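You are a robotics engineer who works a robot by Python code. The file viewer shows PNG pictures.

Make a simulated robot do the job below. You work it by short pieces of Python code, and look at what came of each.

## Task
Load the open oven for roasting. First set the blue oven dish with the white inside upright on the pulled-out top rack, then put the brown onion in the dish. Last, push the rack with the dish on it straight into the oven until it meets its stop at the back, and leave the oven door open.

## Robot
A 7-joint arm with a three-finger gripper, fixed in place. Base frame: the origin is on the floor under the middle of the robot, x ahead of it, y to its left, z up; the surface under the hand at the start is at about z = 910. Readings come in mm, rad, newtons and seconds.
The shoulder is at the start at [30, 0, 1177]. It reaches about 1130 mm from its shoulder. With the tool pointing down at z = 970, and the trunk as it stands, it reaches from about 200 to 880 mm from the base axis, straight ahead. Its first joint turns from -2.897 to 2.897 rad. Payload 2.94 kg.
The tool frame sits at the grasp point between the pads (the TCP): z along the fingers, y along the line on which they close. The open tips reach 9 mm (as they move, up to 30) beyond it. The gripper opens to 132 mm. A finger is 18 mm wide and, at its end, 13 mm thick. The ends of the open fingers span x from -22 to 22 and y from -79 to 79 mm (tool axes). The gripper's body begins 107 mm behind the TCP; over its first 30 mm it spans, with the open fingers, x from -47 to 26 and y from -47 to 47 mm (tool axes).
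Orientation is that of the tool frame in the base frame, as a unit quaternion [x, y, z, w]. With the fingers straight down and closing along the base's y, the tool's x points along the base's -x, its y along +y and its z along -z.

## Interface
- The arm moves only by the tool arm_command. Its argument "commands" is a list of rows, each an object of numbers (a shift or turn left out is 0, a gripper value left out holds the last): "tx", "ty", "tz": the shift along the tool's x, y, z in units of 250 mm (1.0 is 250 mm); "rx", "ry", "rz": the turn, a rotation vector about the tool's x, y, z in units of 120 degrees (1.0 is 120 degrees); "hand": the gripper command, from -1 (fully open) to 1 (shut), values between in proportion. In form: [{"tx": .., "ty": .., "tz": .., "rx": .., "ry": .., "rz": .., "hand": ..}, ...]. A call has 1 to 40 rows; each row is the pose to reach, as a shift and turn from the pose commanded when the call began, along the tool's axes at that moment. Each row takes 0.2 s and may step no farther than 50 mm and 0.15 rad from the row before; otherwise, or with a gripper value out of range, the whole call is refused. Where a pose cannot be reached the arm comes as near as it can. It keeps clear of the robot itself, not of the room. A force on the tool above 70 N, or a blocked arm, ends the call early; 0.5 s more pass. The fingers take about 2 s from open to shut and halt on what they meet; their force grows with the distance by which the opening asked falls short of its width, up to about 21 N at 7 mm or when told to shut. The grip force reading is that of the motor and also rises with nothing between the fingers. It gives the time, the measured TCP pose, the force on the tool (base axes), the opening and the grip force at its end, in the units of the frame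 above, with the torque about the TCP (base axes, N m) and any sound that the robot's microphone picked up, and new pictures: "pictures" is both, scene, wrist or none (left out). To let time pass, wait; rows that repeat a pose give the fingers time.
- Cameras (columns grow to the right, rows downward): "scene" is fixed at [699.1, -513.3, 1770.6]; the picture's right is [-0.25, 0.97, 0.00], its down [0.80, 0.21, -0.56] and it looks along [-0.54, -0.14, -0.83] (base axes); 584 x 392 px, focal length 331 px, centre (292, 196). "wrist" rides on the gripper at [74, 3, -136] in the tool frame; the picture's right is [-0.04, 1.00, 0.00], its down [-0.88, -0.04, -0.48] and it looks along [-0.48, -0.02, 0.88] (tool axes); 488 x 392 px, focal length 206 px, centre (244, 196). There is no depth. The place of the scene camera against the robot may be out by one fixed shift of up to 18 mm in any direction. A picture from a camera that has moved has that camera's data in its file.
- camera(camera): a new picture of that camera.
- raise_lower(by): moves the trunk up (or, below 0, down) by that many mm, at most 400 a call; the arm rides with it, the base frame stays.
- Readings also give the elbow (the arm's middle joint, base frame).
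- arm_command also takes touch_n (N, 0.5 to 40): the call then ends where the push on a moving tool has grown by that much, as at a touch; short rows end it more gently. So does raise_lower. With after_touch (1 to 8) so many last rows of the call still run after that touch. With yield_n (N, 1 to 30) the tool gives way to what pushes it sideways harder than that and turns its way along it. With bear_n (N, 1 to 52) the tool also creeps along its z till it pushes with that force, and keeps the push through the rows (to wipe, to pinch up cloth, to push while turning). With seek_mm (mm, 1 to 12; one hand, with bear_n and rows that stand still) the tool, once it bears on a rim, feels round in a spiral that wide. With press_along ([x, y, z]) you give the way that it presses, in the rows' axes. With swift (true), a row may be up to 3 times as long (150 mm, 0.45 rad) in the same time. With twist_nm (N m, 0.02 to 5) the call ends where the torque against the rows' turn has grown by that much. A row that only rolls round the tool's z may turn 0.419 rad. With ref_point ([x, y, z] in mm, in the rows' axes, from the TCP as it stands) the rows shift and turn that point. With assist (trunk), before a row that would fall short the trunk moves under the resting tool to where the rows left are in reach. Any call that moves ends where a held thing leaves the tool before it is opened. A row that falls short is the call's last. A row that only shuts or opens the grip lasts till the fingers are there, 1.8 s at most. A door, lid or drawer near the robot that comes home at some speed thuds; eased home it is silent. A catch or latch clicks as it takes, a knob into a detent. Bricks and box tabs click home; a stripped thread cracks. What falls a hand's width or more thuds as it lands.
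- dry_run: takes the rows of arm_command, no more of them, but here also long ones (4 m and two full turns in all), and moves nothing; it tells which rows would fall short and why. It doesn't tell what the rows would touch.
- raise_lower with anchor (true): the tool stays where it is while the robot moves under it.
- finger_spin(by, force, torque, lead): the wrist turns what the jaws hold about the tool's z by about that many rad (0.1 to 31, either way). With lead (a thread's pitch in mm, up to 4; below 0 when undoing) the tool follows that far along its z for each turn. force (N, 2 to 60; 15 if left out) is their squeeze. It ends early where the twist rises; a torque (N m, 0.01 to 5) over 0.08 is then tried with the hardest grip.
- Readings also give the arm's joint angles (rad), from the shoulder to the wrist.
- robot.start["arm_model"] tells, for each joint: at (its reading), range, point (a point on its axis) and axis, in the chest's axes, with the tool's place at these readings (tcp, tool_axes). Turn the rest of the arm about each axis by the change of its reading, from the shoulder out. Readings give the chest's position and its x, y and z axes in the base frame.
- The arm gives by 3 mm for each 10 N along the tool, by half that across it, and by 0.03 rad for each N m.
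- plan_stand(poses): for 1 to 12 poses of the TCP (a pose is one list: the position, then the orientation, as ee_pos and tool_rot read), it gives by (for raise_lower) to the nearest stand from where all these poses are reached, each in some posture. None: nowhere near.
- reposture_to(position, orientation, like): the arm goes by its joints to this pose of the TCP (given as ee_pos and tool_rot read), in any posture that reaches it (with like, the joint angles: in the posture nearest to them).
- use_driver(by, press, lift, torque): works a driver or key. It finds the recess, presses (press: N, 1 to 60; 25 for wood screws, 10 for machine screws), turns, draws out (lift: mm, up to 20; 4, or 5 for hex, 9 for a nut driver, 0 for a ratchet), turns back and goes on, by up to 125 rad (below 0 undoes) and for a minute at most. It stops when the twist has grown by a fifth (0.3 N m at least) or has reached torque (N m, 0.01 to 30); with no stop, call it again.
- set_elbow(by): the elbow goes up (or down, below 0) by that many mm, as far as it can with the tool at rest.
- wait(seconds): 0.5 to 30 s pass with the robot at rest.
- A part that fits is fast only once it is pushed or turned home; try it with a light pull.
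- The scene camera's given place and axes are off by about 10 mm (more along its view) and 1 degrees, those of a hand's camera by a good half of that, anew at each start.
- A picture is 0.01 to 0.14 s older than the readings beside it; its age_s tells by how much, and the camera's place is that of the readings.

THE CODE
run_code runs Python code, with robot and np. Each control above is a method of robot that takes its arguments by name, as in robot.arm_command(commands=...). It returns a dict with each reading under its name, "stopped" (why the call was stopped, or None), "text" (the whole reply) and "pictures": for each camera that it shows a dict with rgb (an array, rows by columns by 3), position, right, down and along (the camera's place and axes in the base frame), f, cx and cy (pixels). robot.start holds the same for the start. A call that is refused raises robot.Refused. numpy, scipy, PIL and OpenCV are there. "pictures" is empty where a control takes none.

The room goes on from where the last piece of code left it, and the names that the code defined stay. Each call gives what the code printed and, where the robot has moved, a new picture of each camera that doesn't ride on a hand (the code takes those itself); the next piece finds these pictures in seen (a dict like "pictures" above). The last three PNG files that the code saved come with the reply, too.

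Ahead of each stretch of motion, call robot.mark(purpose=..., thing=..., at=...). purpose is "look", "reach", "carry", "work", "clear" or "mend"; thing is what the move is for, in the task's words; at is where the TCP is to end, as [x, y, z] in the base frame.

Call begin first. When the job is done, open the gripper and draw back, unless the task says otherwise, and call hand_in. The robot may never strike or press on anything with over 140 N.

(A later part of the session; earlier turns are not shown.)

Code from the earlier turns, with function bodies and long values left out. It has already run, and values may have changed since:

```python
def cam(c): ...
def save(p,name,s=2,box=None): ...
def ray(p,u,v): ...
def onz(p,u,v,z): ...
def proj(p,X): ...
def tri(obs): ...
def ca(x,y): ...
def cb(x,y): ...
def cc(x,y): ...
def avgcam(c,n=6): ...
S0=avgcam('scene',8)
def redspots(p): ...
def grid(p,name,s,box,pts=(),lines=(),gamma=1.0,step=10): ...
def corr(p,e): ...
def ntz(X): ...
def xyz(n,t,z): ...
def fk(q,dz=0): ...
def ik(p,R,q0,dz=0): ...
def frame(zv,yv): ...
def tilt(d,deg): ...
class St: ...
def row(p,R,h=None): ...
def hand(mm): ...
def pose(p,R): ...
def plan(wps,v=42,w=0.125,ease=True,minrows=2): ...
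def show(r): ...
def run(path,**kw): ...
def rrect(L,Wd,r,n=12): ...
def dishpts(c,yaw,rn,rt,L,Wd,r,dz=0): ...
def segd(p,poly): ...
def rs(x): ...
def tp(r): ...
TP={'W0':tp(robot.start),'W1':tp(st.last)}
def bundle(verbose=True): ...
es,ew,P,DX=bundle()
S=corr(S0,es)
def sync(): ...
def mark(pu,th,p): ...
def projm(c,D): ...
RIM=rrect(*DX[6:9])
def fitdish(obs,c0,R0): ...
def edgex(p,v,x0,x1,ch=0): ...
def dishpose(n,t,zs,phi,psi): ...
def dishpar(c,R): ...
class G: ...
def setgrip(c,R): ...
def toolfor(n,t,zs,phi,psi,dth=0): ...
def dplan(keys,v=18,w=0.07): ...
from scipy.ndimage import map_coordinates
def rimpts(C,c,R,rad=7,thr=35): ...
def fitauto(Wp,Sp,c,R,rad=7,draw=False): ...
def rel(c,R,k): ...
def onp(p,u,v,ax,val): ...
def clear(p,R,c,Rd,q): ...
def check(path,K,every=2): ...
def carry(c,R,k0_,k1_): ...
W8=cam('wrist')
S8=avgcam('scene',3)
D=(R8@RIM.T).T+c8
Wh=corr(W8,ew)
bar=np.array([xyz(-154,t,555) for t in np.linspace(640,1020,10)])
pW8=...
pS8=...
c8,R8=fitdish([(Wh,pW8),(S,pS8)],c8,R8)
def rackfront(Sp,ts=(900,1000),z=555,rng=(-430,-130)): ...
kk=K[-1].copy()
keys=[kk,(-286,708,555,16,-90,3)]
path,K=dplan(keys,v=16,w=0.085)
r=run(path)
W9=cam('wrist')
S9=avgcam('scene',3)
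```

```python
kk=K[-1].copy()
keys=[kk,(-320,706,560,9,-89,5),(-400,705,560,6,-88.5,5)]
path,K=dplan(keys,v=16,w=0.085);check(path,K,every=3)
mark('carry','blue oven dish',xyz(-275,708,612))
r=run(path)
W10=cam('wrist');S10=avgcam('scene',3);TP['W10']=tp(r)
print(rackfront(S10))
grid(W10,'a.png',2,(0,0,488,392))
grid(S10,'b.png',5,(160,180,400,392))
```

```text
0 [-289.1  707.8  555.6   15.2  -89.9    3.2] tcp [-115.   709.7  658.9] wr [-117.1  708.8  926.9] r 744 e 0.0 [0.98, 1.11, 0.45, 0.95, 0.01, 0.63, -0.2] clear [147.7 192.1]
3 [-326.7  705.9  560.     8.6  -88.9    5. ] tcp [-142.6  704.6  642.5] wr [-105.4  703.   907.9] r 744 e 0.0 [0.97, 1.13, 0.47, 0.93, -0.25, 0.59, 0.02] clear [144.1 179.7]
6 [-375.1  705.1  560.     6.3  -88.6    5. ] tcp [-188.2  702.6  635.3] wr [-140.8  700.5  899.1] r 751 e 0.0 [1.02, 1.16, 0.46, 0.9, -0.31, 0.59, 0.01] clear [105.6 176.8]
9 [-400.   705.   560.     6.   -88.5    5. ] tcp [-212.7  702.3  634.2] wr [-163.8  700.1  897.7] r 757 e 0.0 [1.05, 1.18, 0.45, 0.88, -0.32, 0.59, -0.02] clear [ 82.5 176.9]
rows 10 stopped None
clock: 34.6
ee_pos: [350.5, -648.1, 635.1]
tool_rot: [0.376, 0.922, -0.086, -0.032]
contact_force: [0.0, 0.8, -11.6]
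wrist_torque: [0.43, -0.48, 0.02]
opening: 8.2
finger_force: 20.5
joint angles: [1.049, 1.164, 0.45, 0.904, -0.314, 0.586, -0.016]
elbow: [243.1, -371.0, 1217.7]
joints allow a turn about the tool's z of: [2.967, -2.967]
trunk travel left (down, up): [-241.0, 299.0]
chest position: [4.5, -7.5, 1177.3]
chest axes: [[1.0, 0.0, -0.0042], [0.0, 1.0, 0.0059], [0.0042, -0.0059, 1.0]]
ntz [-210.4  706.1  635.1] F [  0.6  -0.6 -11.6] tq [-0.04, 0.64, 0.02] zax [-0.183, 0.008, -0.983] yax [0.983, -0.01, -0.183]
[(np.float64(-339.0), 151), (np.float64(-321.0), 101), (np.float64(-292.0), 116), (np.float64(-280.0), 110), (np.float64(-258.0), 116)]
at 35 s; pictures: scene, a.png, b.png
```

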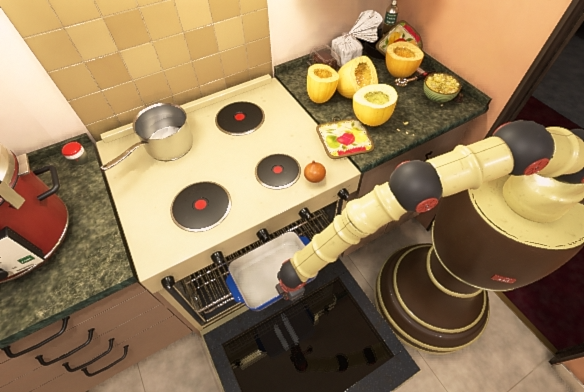

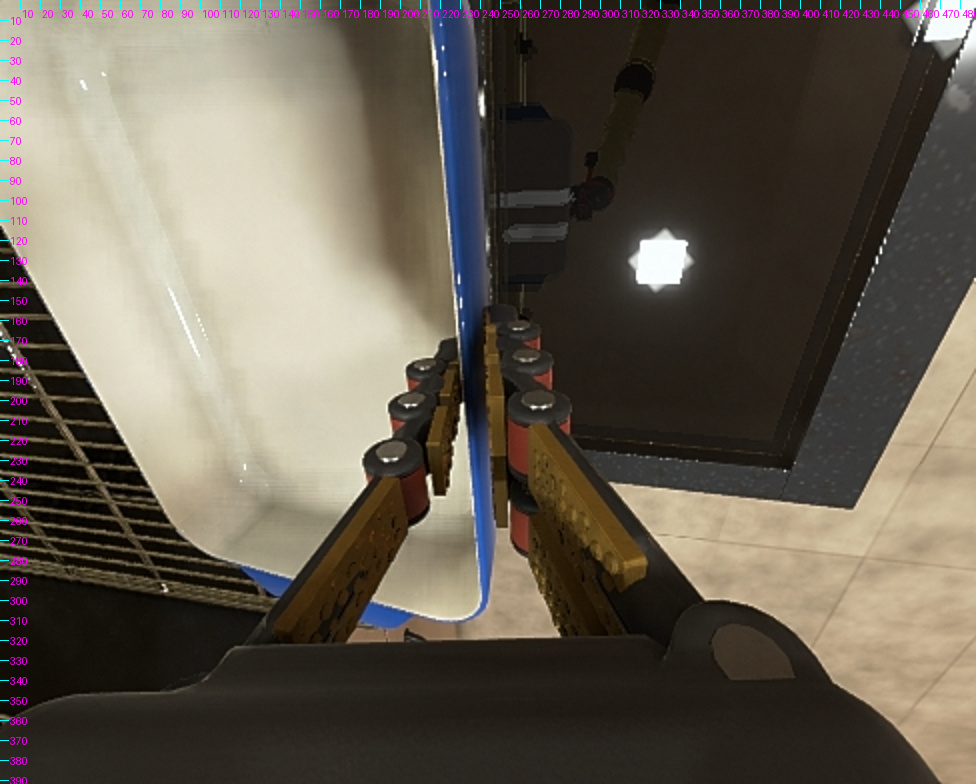

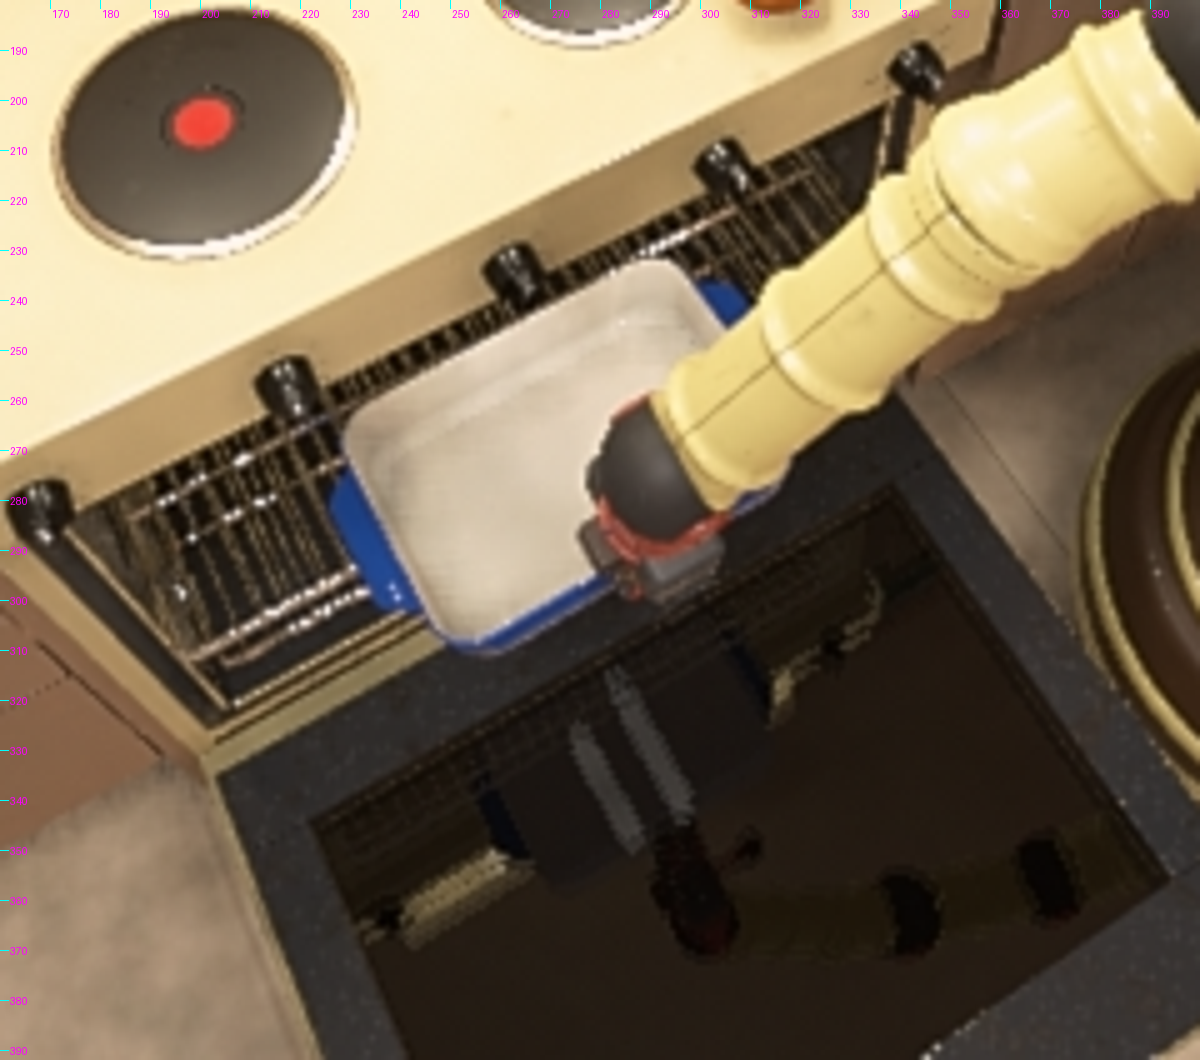

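```python
kk=K[-1].copy()
keys=[kk,(-399,705,560,5,-88.5,-3),(-372,705,560,5,-88.5,-3)]
path,K=dplan(keys,v=12,w=0.06)
mark('mend','top rack',toolfor(-215,705,560,5,-88.5,-3)[0])
r=run(path)
W11=cam('wrist');S11=avgcam('scene',3);TP['W11']=tp(r)
print(rackfront(S10,rng=(-480,-130)));print(rackfront(S11,rng=(-480,-130)))
grid(W11,'a.png',2,(0,0,488,392))
grid(S11,'b.png',5,(160,180,400,392))
```

```text
rows 8 stopped None
clock: 36.6
ee_pos: [369.8, -629.6, 631.6]
tool_rot: [0.377, 0.925, -0.039, -0.01]
contact_force: [-0.9, -0.5, -8.1]
wrist_torque: [0.02, 0.01, 0.06]
opening: 4.9
finger_force: 20.1
joint angles: [1.049, 1.164, 0.438, 0.923, -0.133, 0.583, -0.164]
elbow: [242.4, -368.8, 1218.7]
joints allow a turn about the tool's z of: [3.142, -2.793]
trunk travel left (down, up): [-241.0, 299.0]
chest position: [4.3, -6.3, 1177.1]
chest axes: [[1.0, 0.0, -0.0041], [0.0, 1.0, 0.0057], [0.0041, -0.0057, 1.0]]
ntz [-183.7  706.7  631.6] F [-1.  -0.3 -8.1] tq [0.02, 0.01, 0.06] zax [-0.08, 0.012, -0.997] yax [0.997, -0.011, -0.08]
[(np.float64(-463.0), 90), (np.float64(-426.0), 62), (np.float64(-339.0), 151), (np.float64(-321.0), 101), (np.float64(-292.0), 116), (np.float64(-280.0), 110), (np.float64(-258.0), 116)]
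[(np.float64(-437.0), 116), (np.float64(-314.0), 157), (np.float64(-292.0), 114), (np.float64(-280.0), 105), (np.float64(-268.0), 114)]
at 37 s; pictures: scene, a.png, b.png
```

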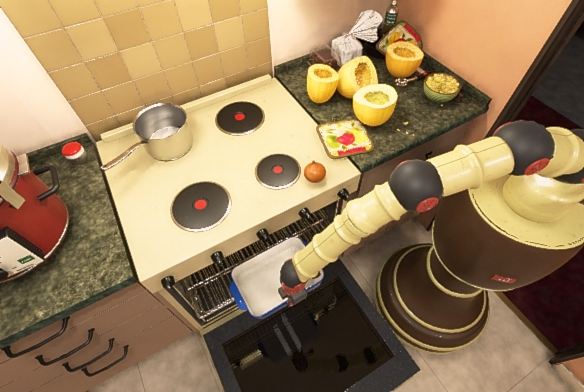

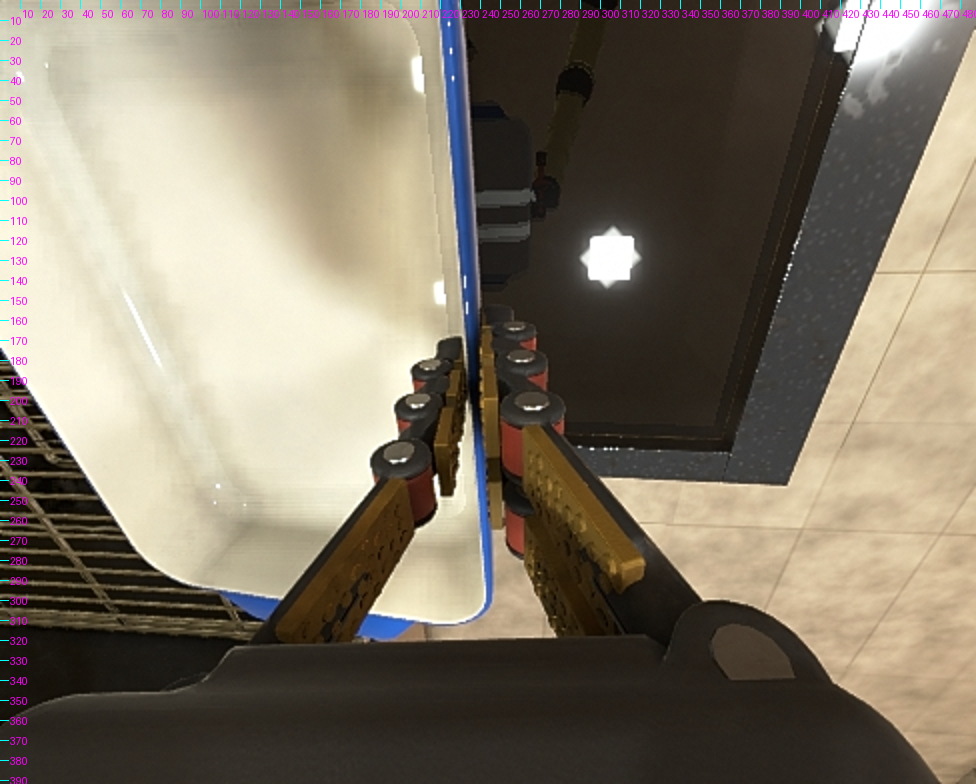

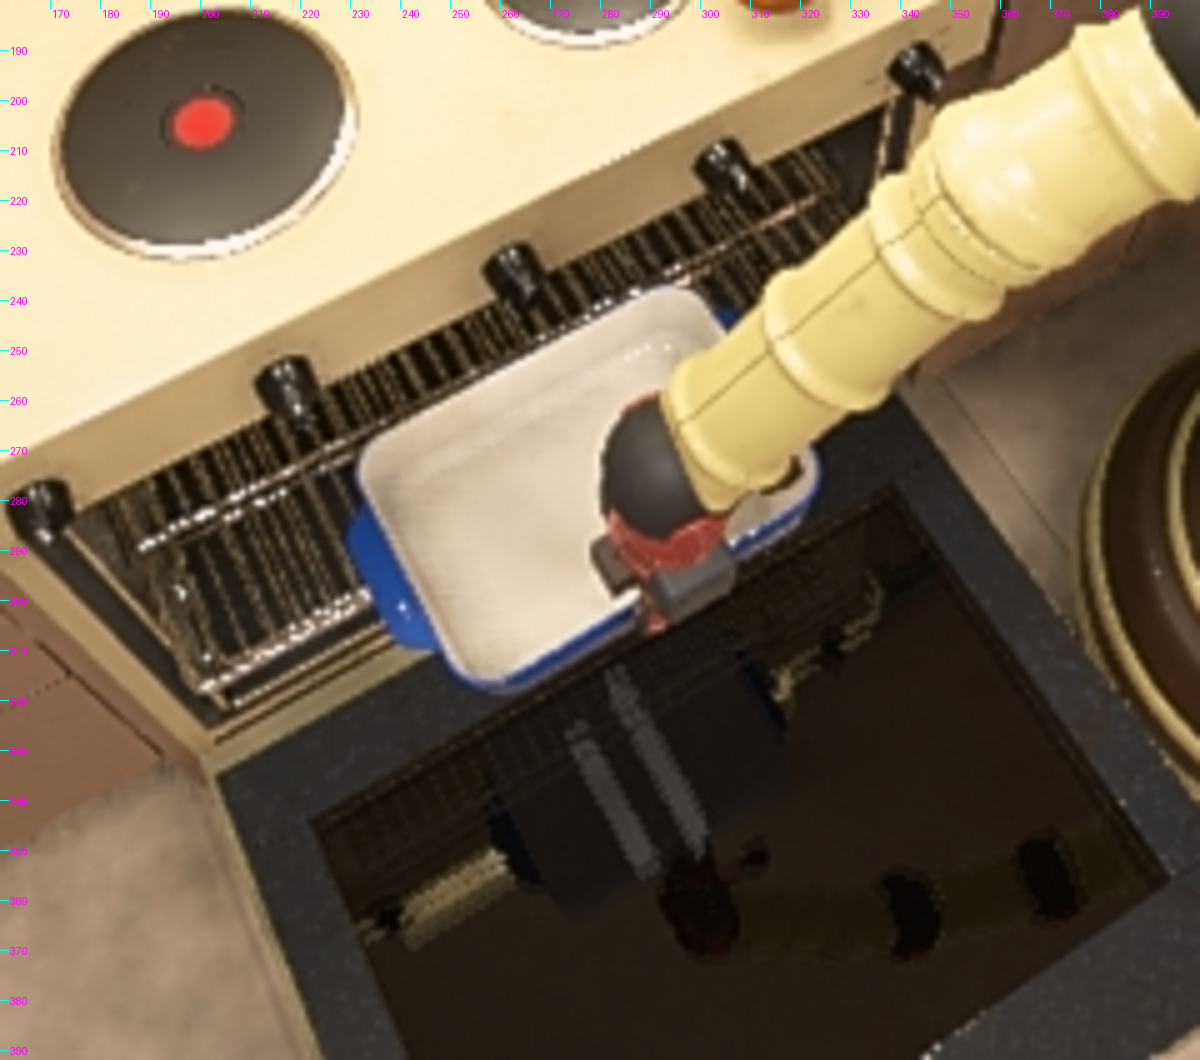

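```python
def rackpos(Sp,ts=(915,1000),z=555):
    a=np.asarray(Sp['rgb'],float).mean(2);ns=np.arange(-560,-120,1.);v=[]
    for n in ns:
        uv=projm(S,np.array([xyz(n,t,z) for t in np.linspace(*ts,40)]))-0.5
        v.append(np.percentile(map_coordinates(a-BG,[uv[:,1],uv[:,0]],order=1),40))
    v=np.array(v);sc=v[124:]+0.7*v[:-124];return ns[124:][np.argmax(sc)]
BG=np.median([np.asarray(s_['rgb'],float).mean(2) for s_ in (S0,S8,S9,S10,S11)],0)
print([rackpos(s_) for s_ in (S0,S8,S9,S10,S11)])
for n in (-324,-272,-218):
    kk=K[-1].copy()
    path,K=dplan([kk,(n,705,560,5,-88.5,-4)],v=20,w=0.06)
    r=run(path,pictures='scene');rp=rackpos(r['pictures']['scene']);print('RACK',rp,'edge behind bar',rp-(n-2))
    if rp-(n-2)<53: break
W12=cam('wrist');S12=avgcam('scene',3);TP['W12']=tp(r)
grid(W12,'a.png',2,(0,0,488,392))
grid(S12,'b.png',5,(160,180,400,392))
```

```text
[np.float64(-154.0), np.float64(-242.0), np.float64(-234.0), np.float64(-340.0), np.float64(-314.0)]
rows 6 stopped None
clock: 38.2
ee_pos: [404.0, -595.6, 631.5]
tool_rot: [0.377, 0.926, -0.024, -0.006]
contact_force: [-1.0, -0.4, -8.2]
wrist_torque: [-0.01, 0.05, 0.11]
opening: 4.9
finger_force: 20.1
joint angles: [0.993, 1.141, 0.454, 0.951, -0.086, 0.572, -0.15]
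elbow: [263.8, -357.2, 1224.7]
joints allow a turn about the tool's z of: [3.142, -2.793]
trunk travel left (down, up): [-241.0, 299.0]
chest position: [4.5, -6.0, 1177.1]
chest axes: [[1.0, 0.0, -0.0043], [0.0, 1.0, 0.0054], [0.0043, -0.0054, 1.0]]
ntz [-135.5  706.8  631.5] F [-1.  -0.4 -8.2] tq [0.03, -0.04, 0.11] zax [-0.049, 0.008, -0.999] yax [0.999, -0.012, -0.049]
RACK -268.0 edge behind bar 58.0
rows 6 stopped None
clock: 39.8
ee_pos: [441.3, -558.9, 631.6]
tool_rot: [0.377, 0.926, -0.021, -0.005]
contact_force: [-1.3, -0.2, -9.2]
wrist_torque: [-0.05, 0.04, 0.23]
opening: 4.9
finger_force: 20.3
joint angles: [0.922, 1.121, 0.473, 0.976, -0.08, 0.555, -0.082]
elbow: [286.2, -339.5, 1226.7]
joints allow a turn about the tool's z of: [2.967, -2.793]
trunk travel left (down, up): [-241.0, 299.0]
chest position: [5.5, -5.1, 1176.5]
chest axes: [[1.0, 0.0, -0.0047], [0.0, 1.0, 0.005], [0.0047, -0.005, 1.0]]
ntz [-83.2 707.2 631.6] F [-1.1 -0.8 -9.2] tq [-0.01, -0.06, 0.23] zax [-0.043, 0.007, -0.999] yax [0.999, -0.012, -0.043]
RACK -216.0 edge behind bar 58.0
rows 6 stopped None
clock: 41.5
ee_pos: [477.6, -521.2, 632.5]
tool_rot: [0.377, 0.926, -0.021, -0.004]
contact_force: [0.4, -2.2, -8.4]
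wrist_torque: [-0.09, 0.04, 0.23]
opening: 4.9
finger_force: 20.1
joint angles: [0.845, 1.103, 0.485, 0.993, -0.082, 0.543, 0.0]
elbow: [308.1, -315.0, 1233.7]
joints allow a turn about the tool's z of: [2.967, -2.967]
trunk travel left (down, up): [-241.0, 299.0]
chest position: [7.1, -5.3, 1176.6]
chest axes: [[1.0, 0.0, -0.0053], [0.0, 1.0, 0.0047], [0.0053, -0.0047, 1.0]]
ntz [-30.8 706.3 632.5] F [-1.3  1.8 -8.4] tq [-0.04, -0.09, 0.23] zax [-0.042, 0.009, -0.999] yax [0.999, -0.012, -0.042]
RACK -162.0 edge behind bar 58.0
at 41 s; pictures: scene, a.png, b.png
```

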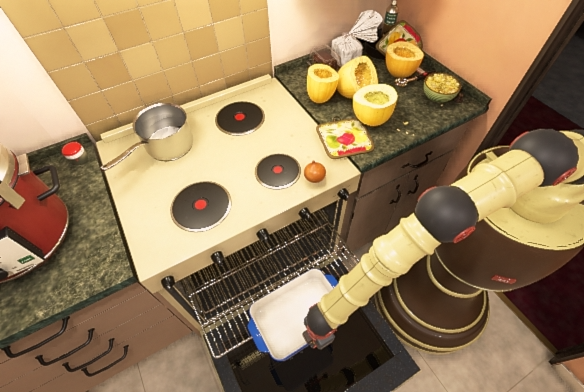

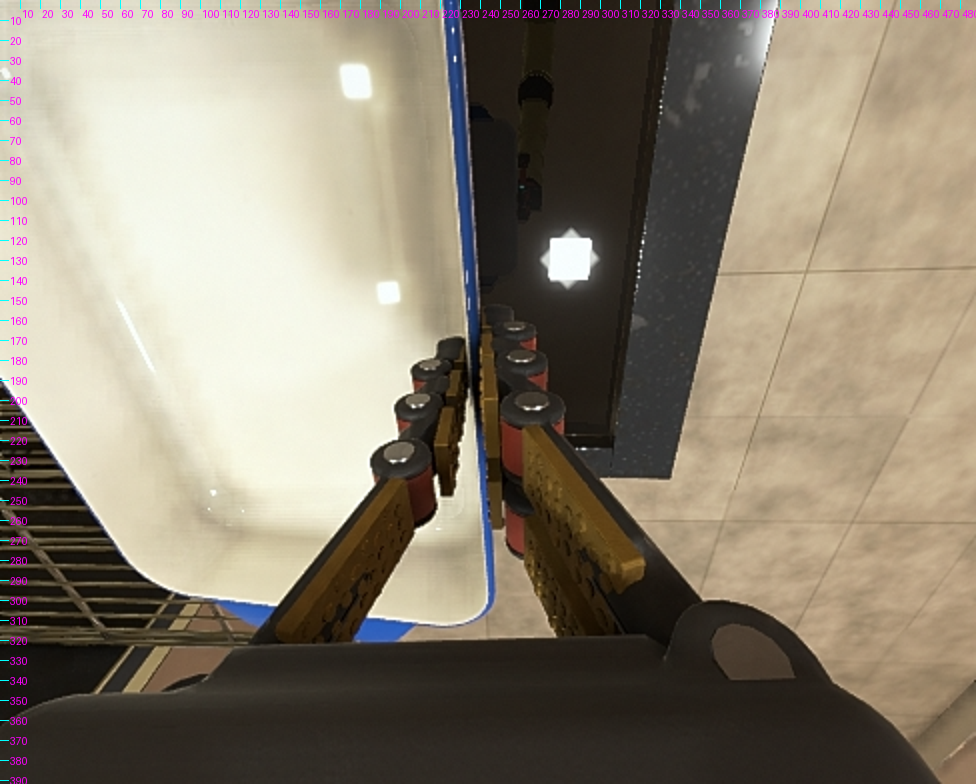

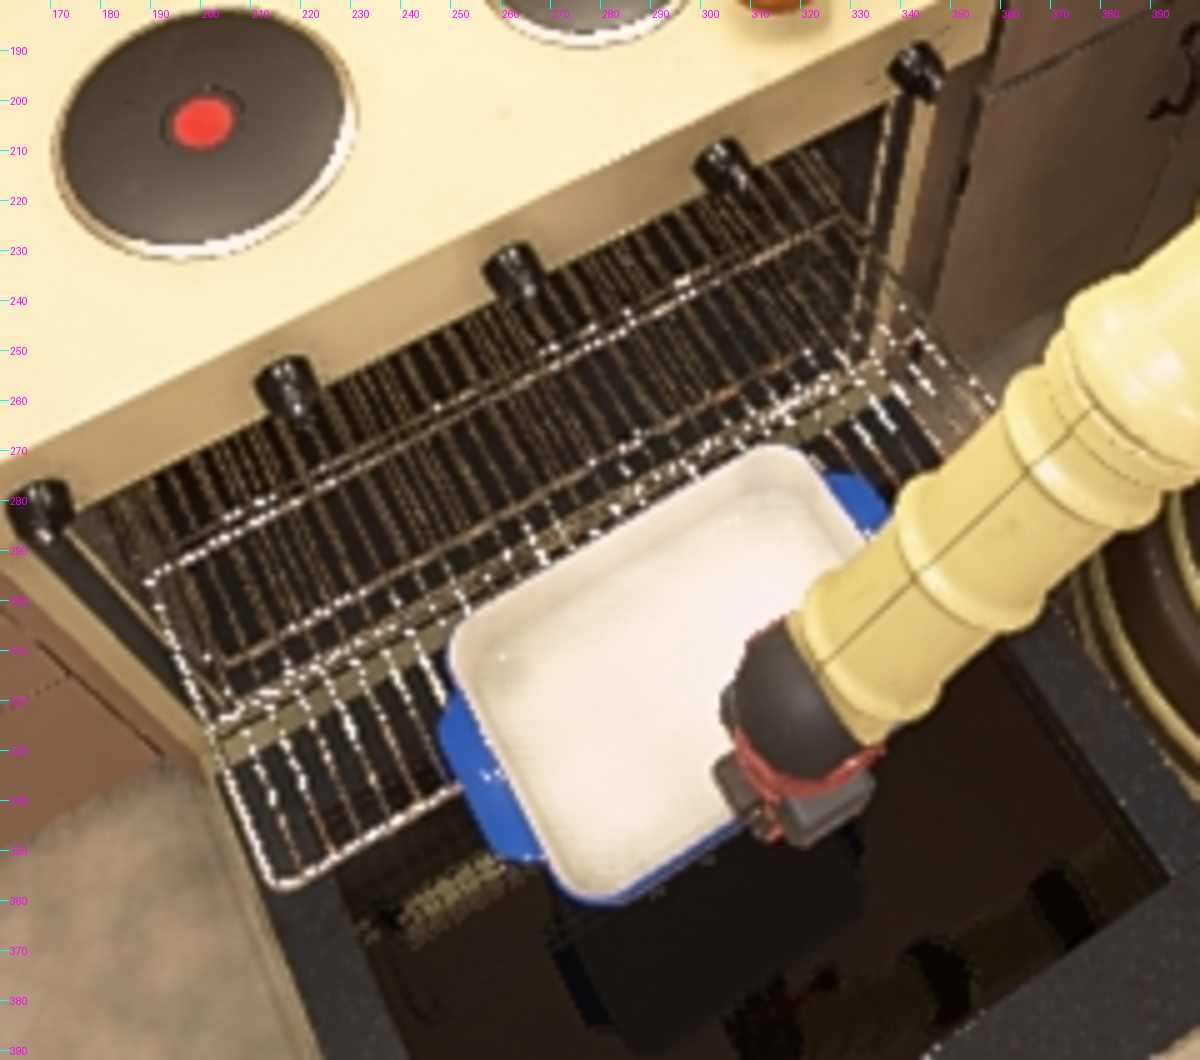

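```python
kk=K[-1].copy()
mark('carry','blue oven dish',toolfor(-385,705,560,0,-88.5,0)[0])
path,K=dplan([kk,(-218,699,560,6,-88.5,6),(-298,575,560,6,-88.5,6)],v=20,w=0.07);check(path,K,every=4)
r=run(path,pictures='scene');rp=rackpos(r['pictures']['scene']);print('RACK',rp,'edge behind bar',rp+300)
W13=cam('wrist');S13=avgcam('scene',3);TP['W13']=tp(r)
c13,R13=dishpose(*K[-1][:5]);D=(R13@RIM.T).T+c13
grid(W13,'a.png',3,(0,0,488,392),lines=[projm(corr(W13,ew),D)])
grid(S13,'b.png',5,(160,180,400,392),lines=[projm(S,D)])
```

```text
0 [-218.   705.   560.     5.1  -88.5   -3.1] tcp [-29.7 702.2 631.2] wr [-14.  700.9 898.8] r 735 e 0.0 [0.84, 1.13, 0.48, 0.97, -0.11, 0.56, 0.03] clear [244.6 207.9]
4 [-227.7  678.4  560.     6.   -88.5    6. ] tcp [-40.5 675.7 634.2] wr [ 13.1 673.4 896.8] r 710 e 0.0 [0.8, 1.05, 0.56, 1.03, -0.41, 0.53, 0.33] clear [254.  204.9]
8 [-270.   615.4  560.     6.   -88.5    6. ] tcp [-82.7 612.7 634.2] wr [-29.2 610.4 896.8] r 654 e 0.0 [0.87, 0.92, 0.68, 1.16, -0.53, 0.4, 0.4] clear [212.9 189.9]
12 [-298.   575.   560.     6.   -88.5    6. ] tcp [-110.7  572.3  634.2] wr [-57.2 570.  896.8] r 621 e 0.0 [0.93, 0.84, 0.77, 1.22, -0.64, 0.34, 0.45] clear [185.7 183.1]
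rows 13 stopped None
clock: 44.4
ee_pos: [330.1, -485.2, 634.7]
tool_rot: [0.378, 0.921, -0.093, -0.036]
contact_force: [2.1, 0.3, -11.0]
wrist_torque: [0.33, -0.44, 0.3]
opening: 8.3
finger_force: 20.9
joint angles: [0.929, 0.834, 0.759, 1.241, -0.637, 0.332, 0.459]
elbow: [263.1, -308.5, 1282.8]
joints allow a turn about the tool's z of: [2.793, -3.665]
trunk travel left (down, up): [-241.0, 299.0]
chest position: [4.9, -5.2, 1177.5]
chest axes: [[1.0, 0.0001, -0.0043], [-0.0001, 1.0, 0.0043], [0.0043, -0.0043, 1.0]]
ntz [-109.7  576.5  634.7] F [  1.7   1.3 -11. ] tq [-0.08, 0.54, 0.3] zax [-0.198, 0.005, -0.98] yax [0.98, -0.006, -0.198]
RACK -167.0 edge behind bar 133.0
at 44 s; pictures: scene, a.png, b.png
```

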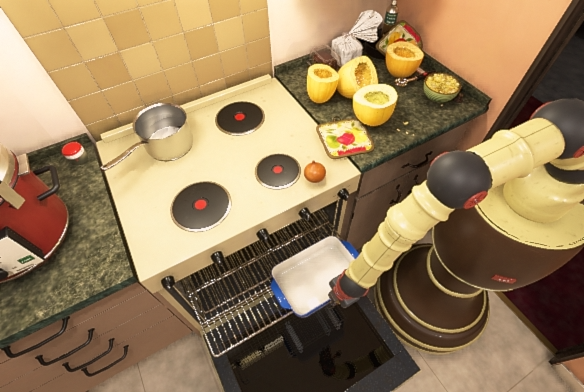

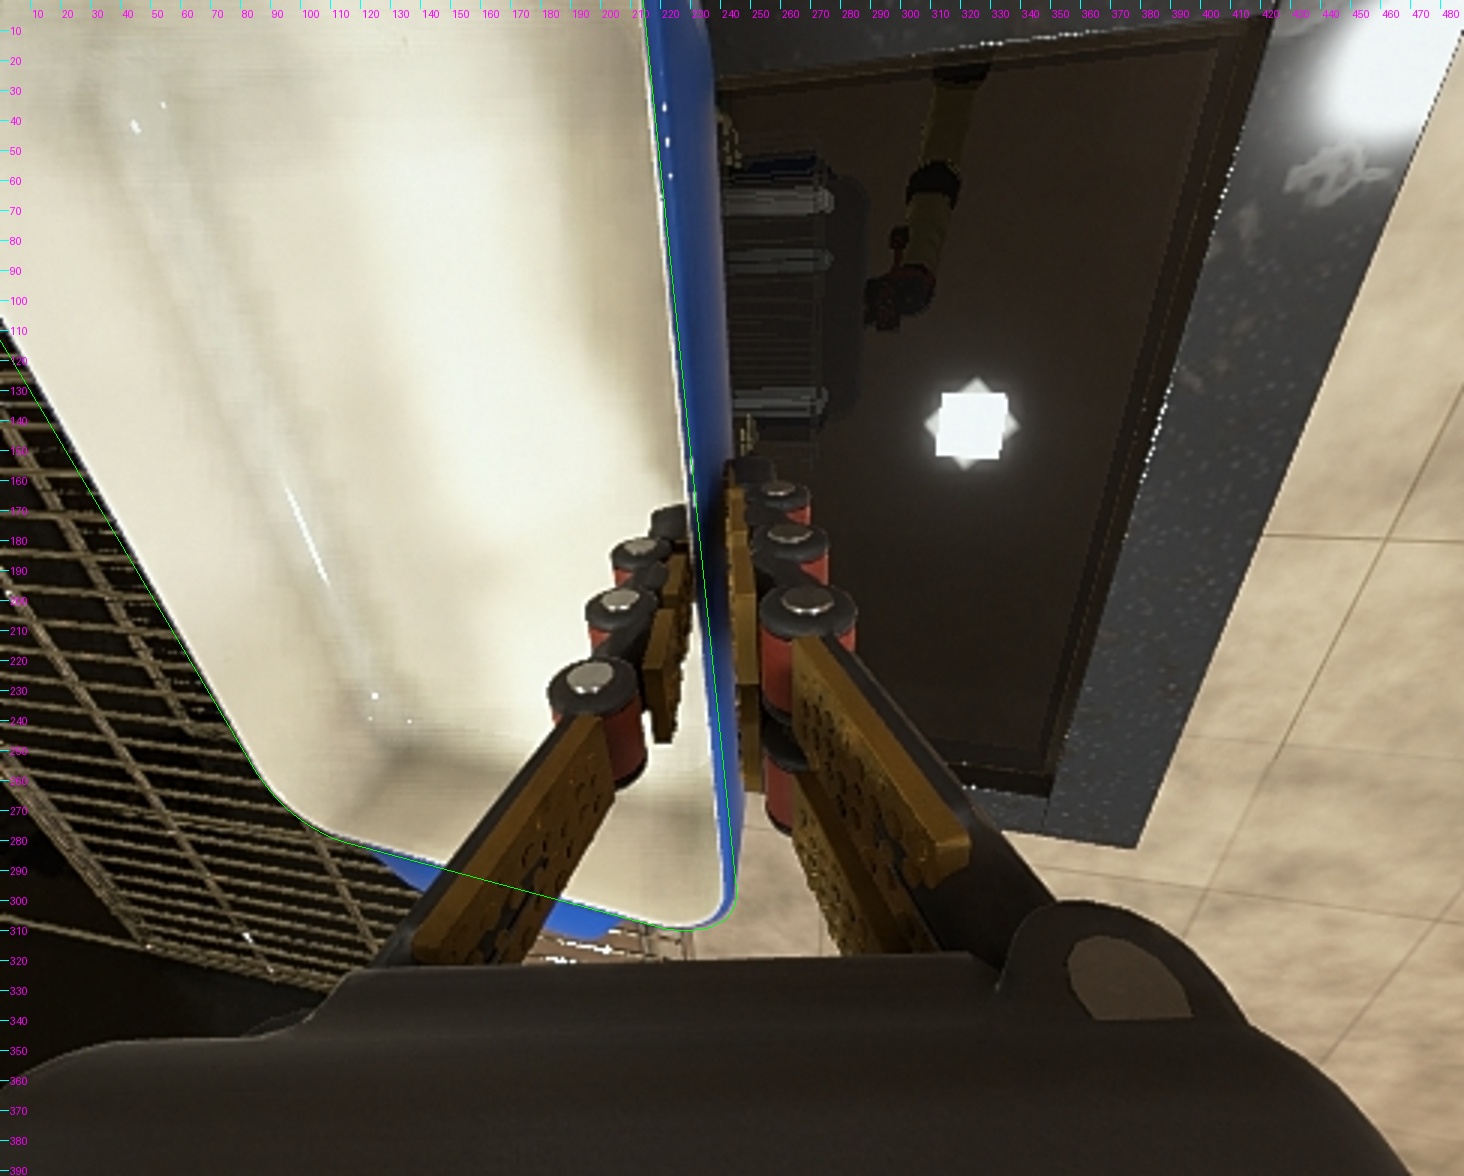

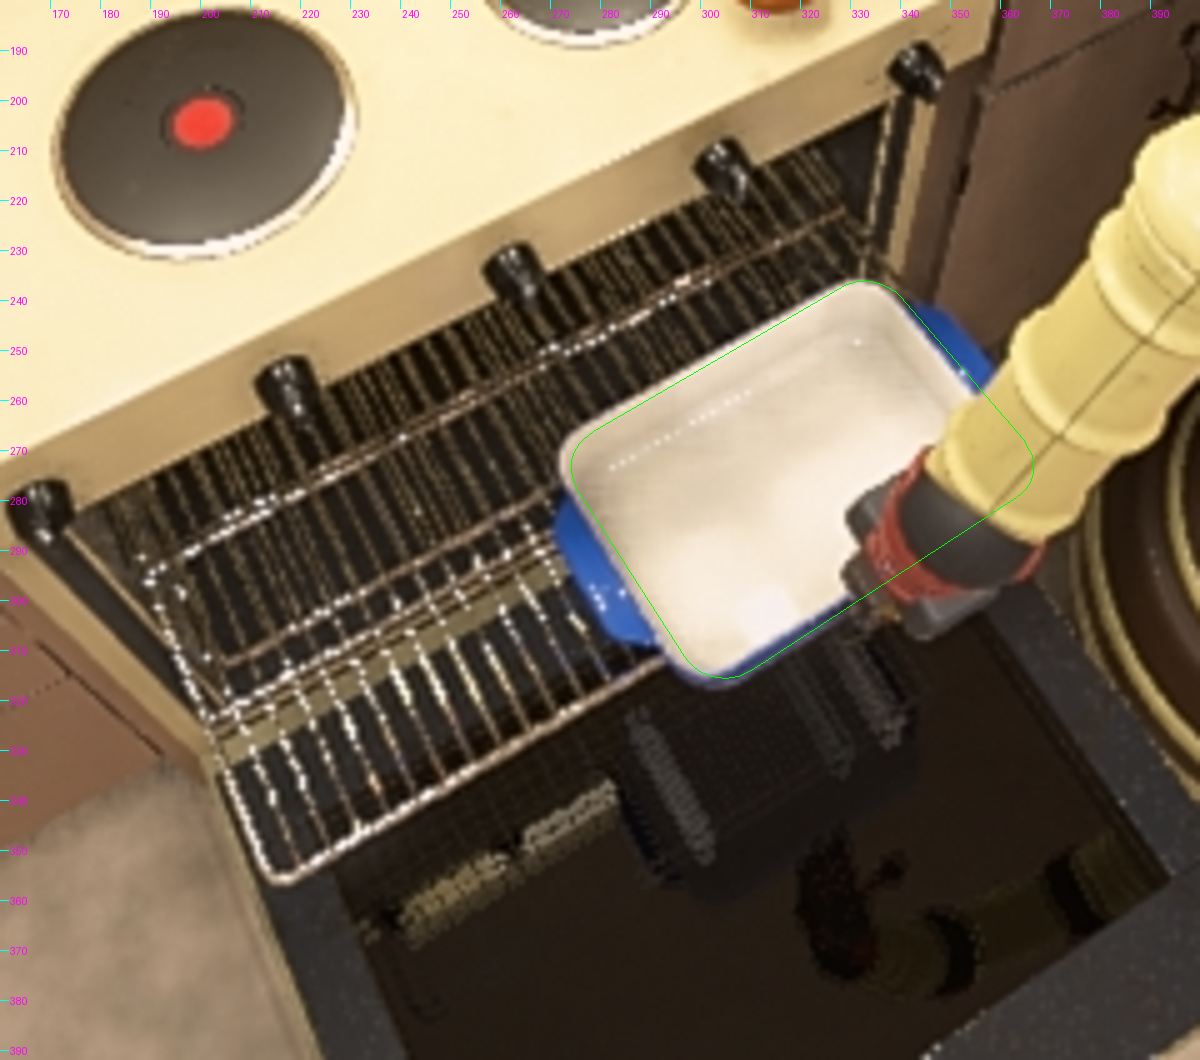

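```python
kk=K[-1].copy()
path,K=dplan([kk,(-402,720,560,5,-88.5,6)],v=20,w=0.07);check(path,K,every=20)
r=run(path,pictures='scene');rp=rackpos(r['pictures']['scene']);print('RACK',rp,'edge behind bar',rp+404)
W14=cam('wrist');S14=avgcam('scene',3);TP['W14']=tp(r)
c14,R14=dishpose(*K[-1][:5]);D=(R14@RIM.T).T+c14
Wi=corr(W14,ew)
grid(W14,'a.png',3,(0,0,488,392),lines=[projm(Wi,D),projm(Wi,np.array([xyz(rp,t,555) for t in (600,1020)]))])
grid(S14,'b.png',5,(160,180,400,392),lines=[projm(S,D)])
```

```text
0 [-300.5  578.5  560.     6.   -88.5    6. ] tcp [-113.2  575.8  634.1] wr [-59.5 573.5 896.7] r 624 e 0.0 [0.93, 0.85, 0.75, 1.23, -0.63, 0.34, 0.45] clear [183.4 182.7]
11 [-402.   720.   560.     5.   -88.5    6. ] tcp [-213.6  717.3  630.9] wr [-155.5  714.9  892.5] r 770 e 0.0 [1.03, 1.24, 0.4, 0.86, -0.37, 0.62, 0.04] clear [ 87.9 177. ]
rows 12 stopped None
clock: 47.3
ee_pos: [358.3, -659.6, 632.5]
tool_rot: [0.377, 0.92, -0.102, -0.035]
contact_force: [0.3, 2.3, -10.8]
wrist_torque: [0.5, -0.2, -0.3]
opening: 8.3
finger_force: 20.6
joint angles: [1.033, 1.204, 0.417, 0.878, -0.372, 0.6, 0.049]
elbow: [251.8, -368.7, 1205.9]
joints allow a turn about the tool's z of: [2.967, -2.967]
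trunk travel left (down, up): [-241.0, 299.0]
chest position: [5.4, -6.1, 1176.6]
chest axes: [[1.0, 0.0001, -0.0042], [0.0, 1.0, 0.0057], [0.0042, -0.0057, 1.0]]
ntz [-213.1  719.8  632.5] F [  1.8  -1.4 -10.8] tq [0.21, 0.49, -0.3] zax [-0.214, 0.014, -0.977] yax [0.977, -0.006, -0.214]
RACK -171.0 edge behind bar 233.0
at 47 s; pictures: scene, a.png, b.png
```

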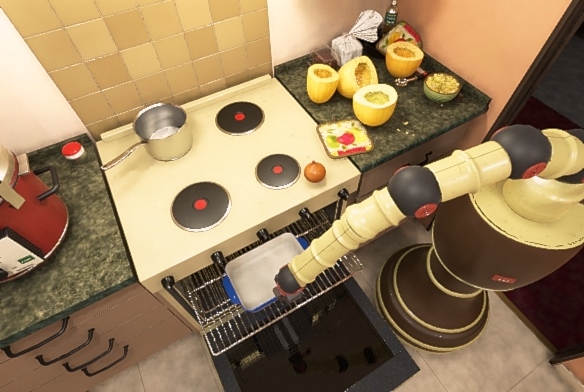

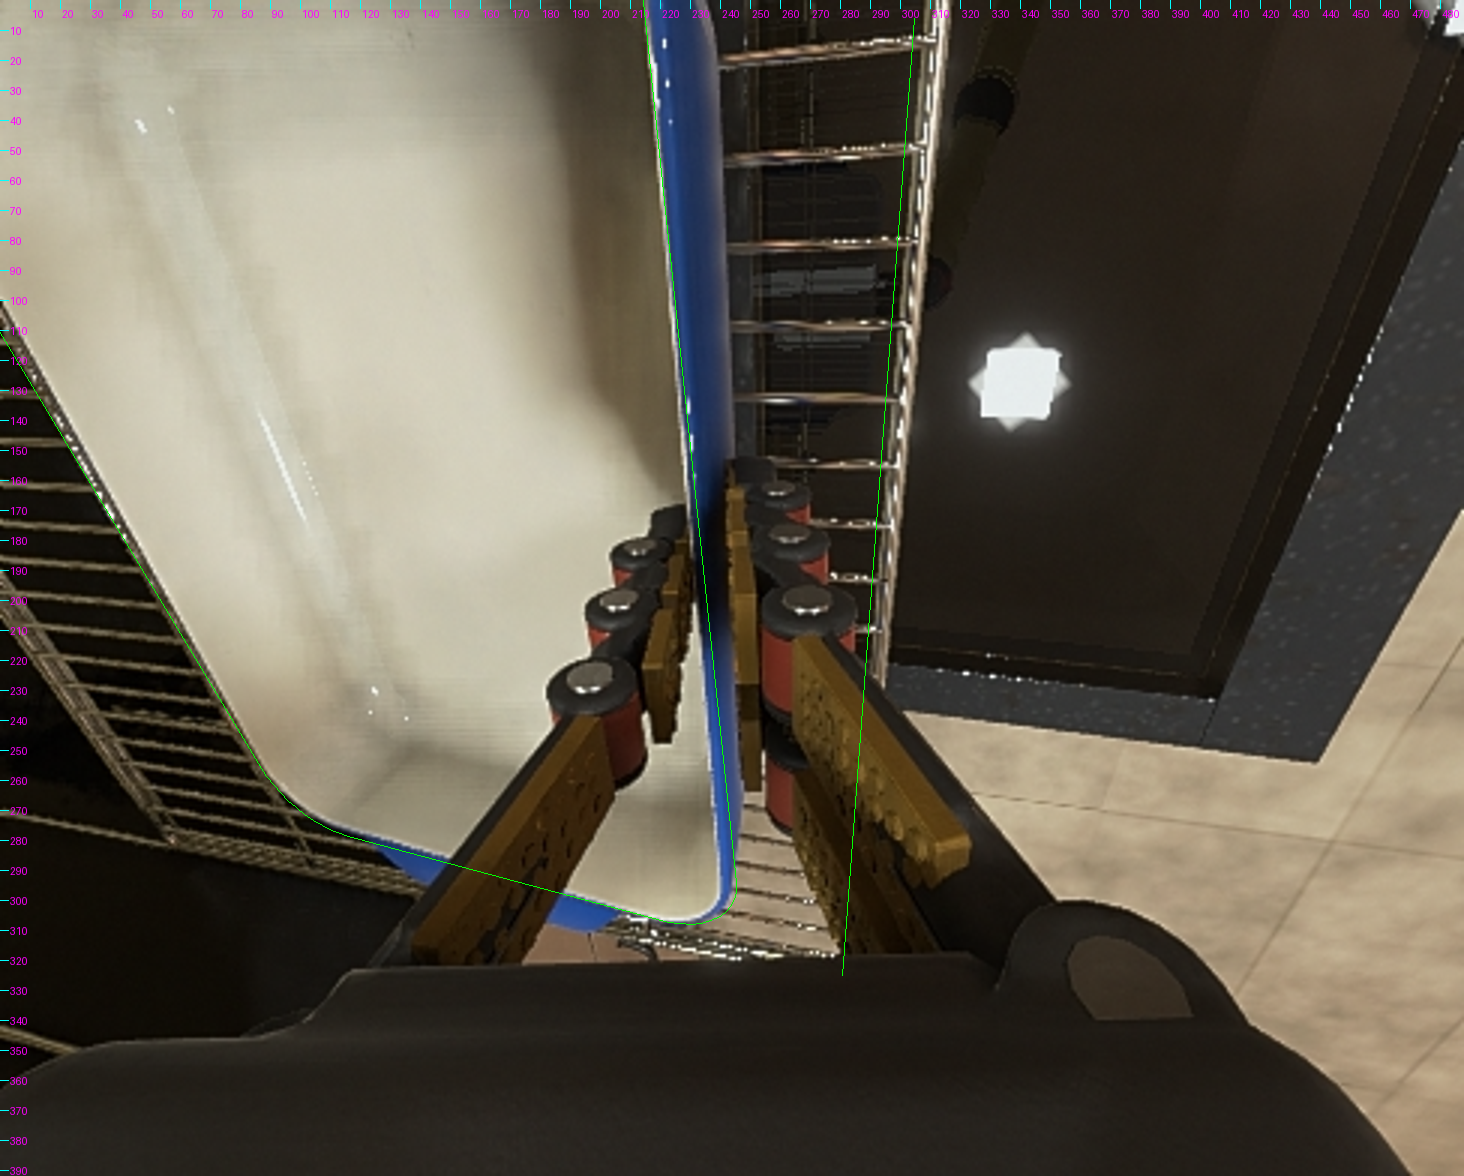

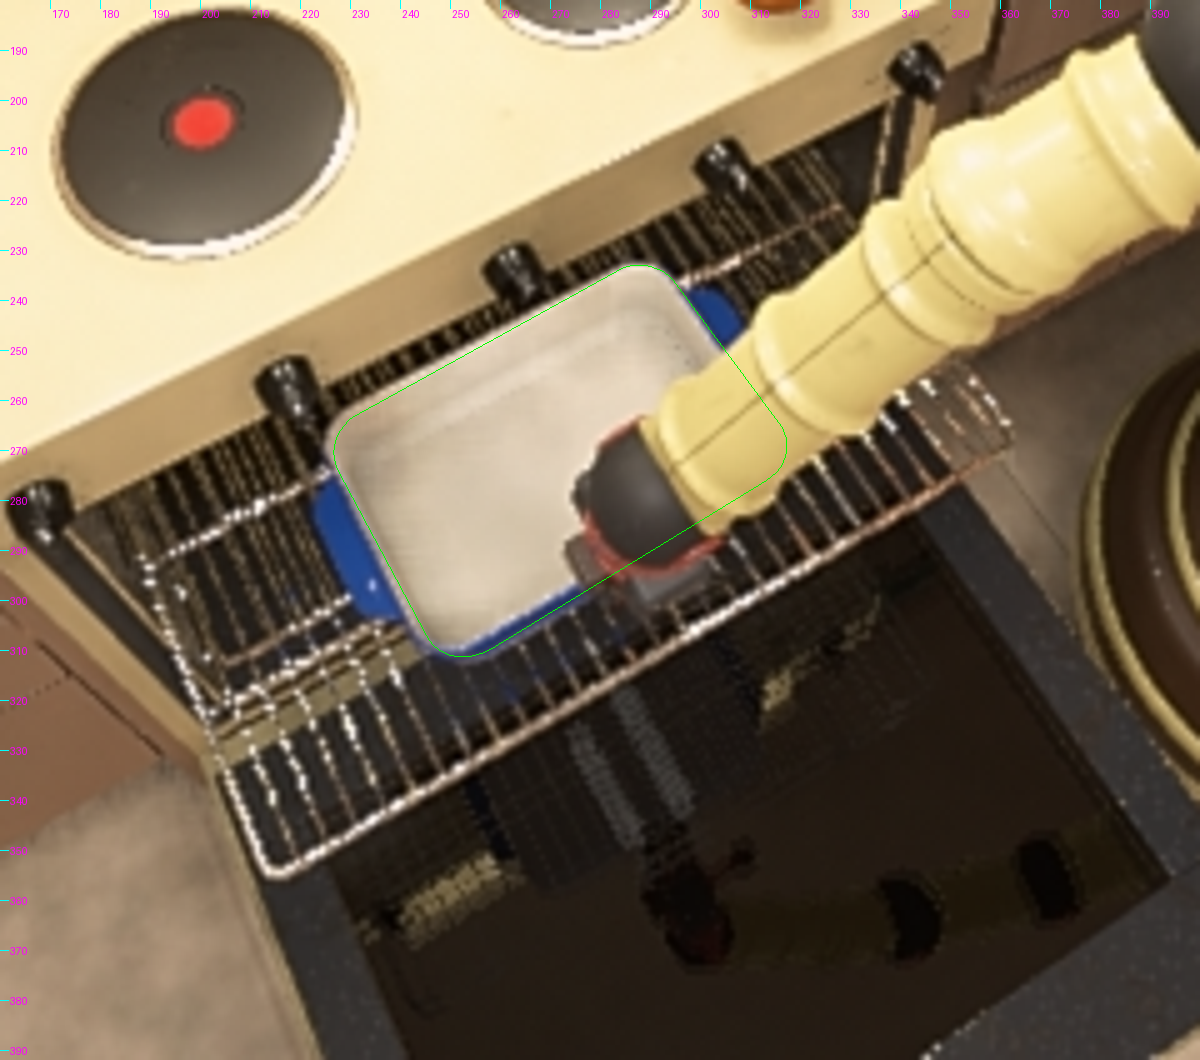

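```python
kk=K[-1].copy()
path,K=dplan([kk,(-401,720,560,0,-88.5,-0.5)],v=7,w=0.05)
r=run(path+[path[-1]])
W15=cam('wrist');TP['W15']=tp(r);Wj=corr(W15,ew)
grid(W15,'a.png',3,(0,0,488,392))
```

```text
rows 7 stopped None
clock: 49.2
ee_pos: [362.7, -655.7, 615.4]
tool_rot: [0.376, 0.921, -0.092, -0.029]
contact_force: [-0.1, 1.0, -9.6]
wrist_torque: [0.1, -0.58, -0.2]
opening: 5.3
finger_force: 20.3
joint angles: [1.037, 1.244, 0.407, 0.855, -0.33, 0.59, 0.01]
elbow: [250.8, -374.4, 1191.4]
joints allow a turn about the tool's z of: [2.967, -2.967]
trunk travel left (down, up): [-241.0, 299.0]
chest position: [5.5, -6.1, 1176.6]
chest axes: [[1.0, 0.0001, -0.0043], [-0.0001, 1.0, 0.0057], [0.0043, -0.0057, 1.0]]
ntz [-207.2  720.1  615.4] F [ 0.6 -0.8 -9.6] tq [-0.34, 0.48, -0.2] zax [-0.191, 0.018, -0.981] yax [0.981, -0.008, -0.191]
at 49 s; pictures: scene, a.png
```

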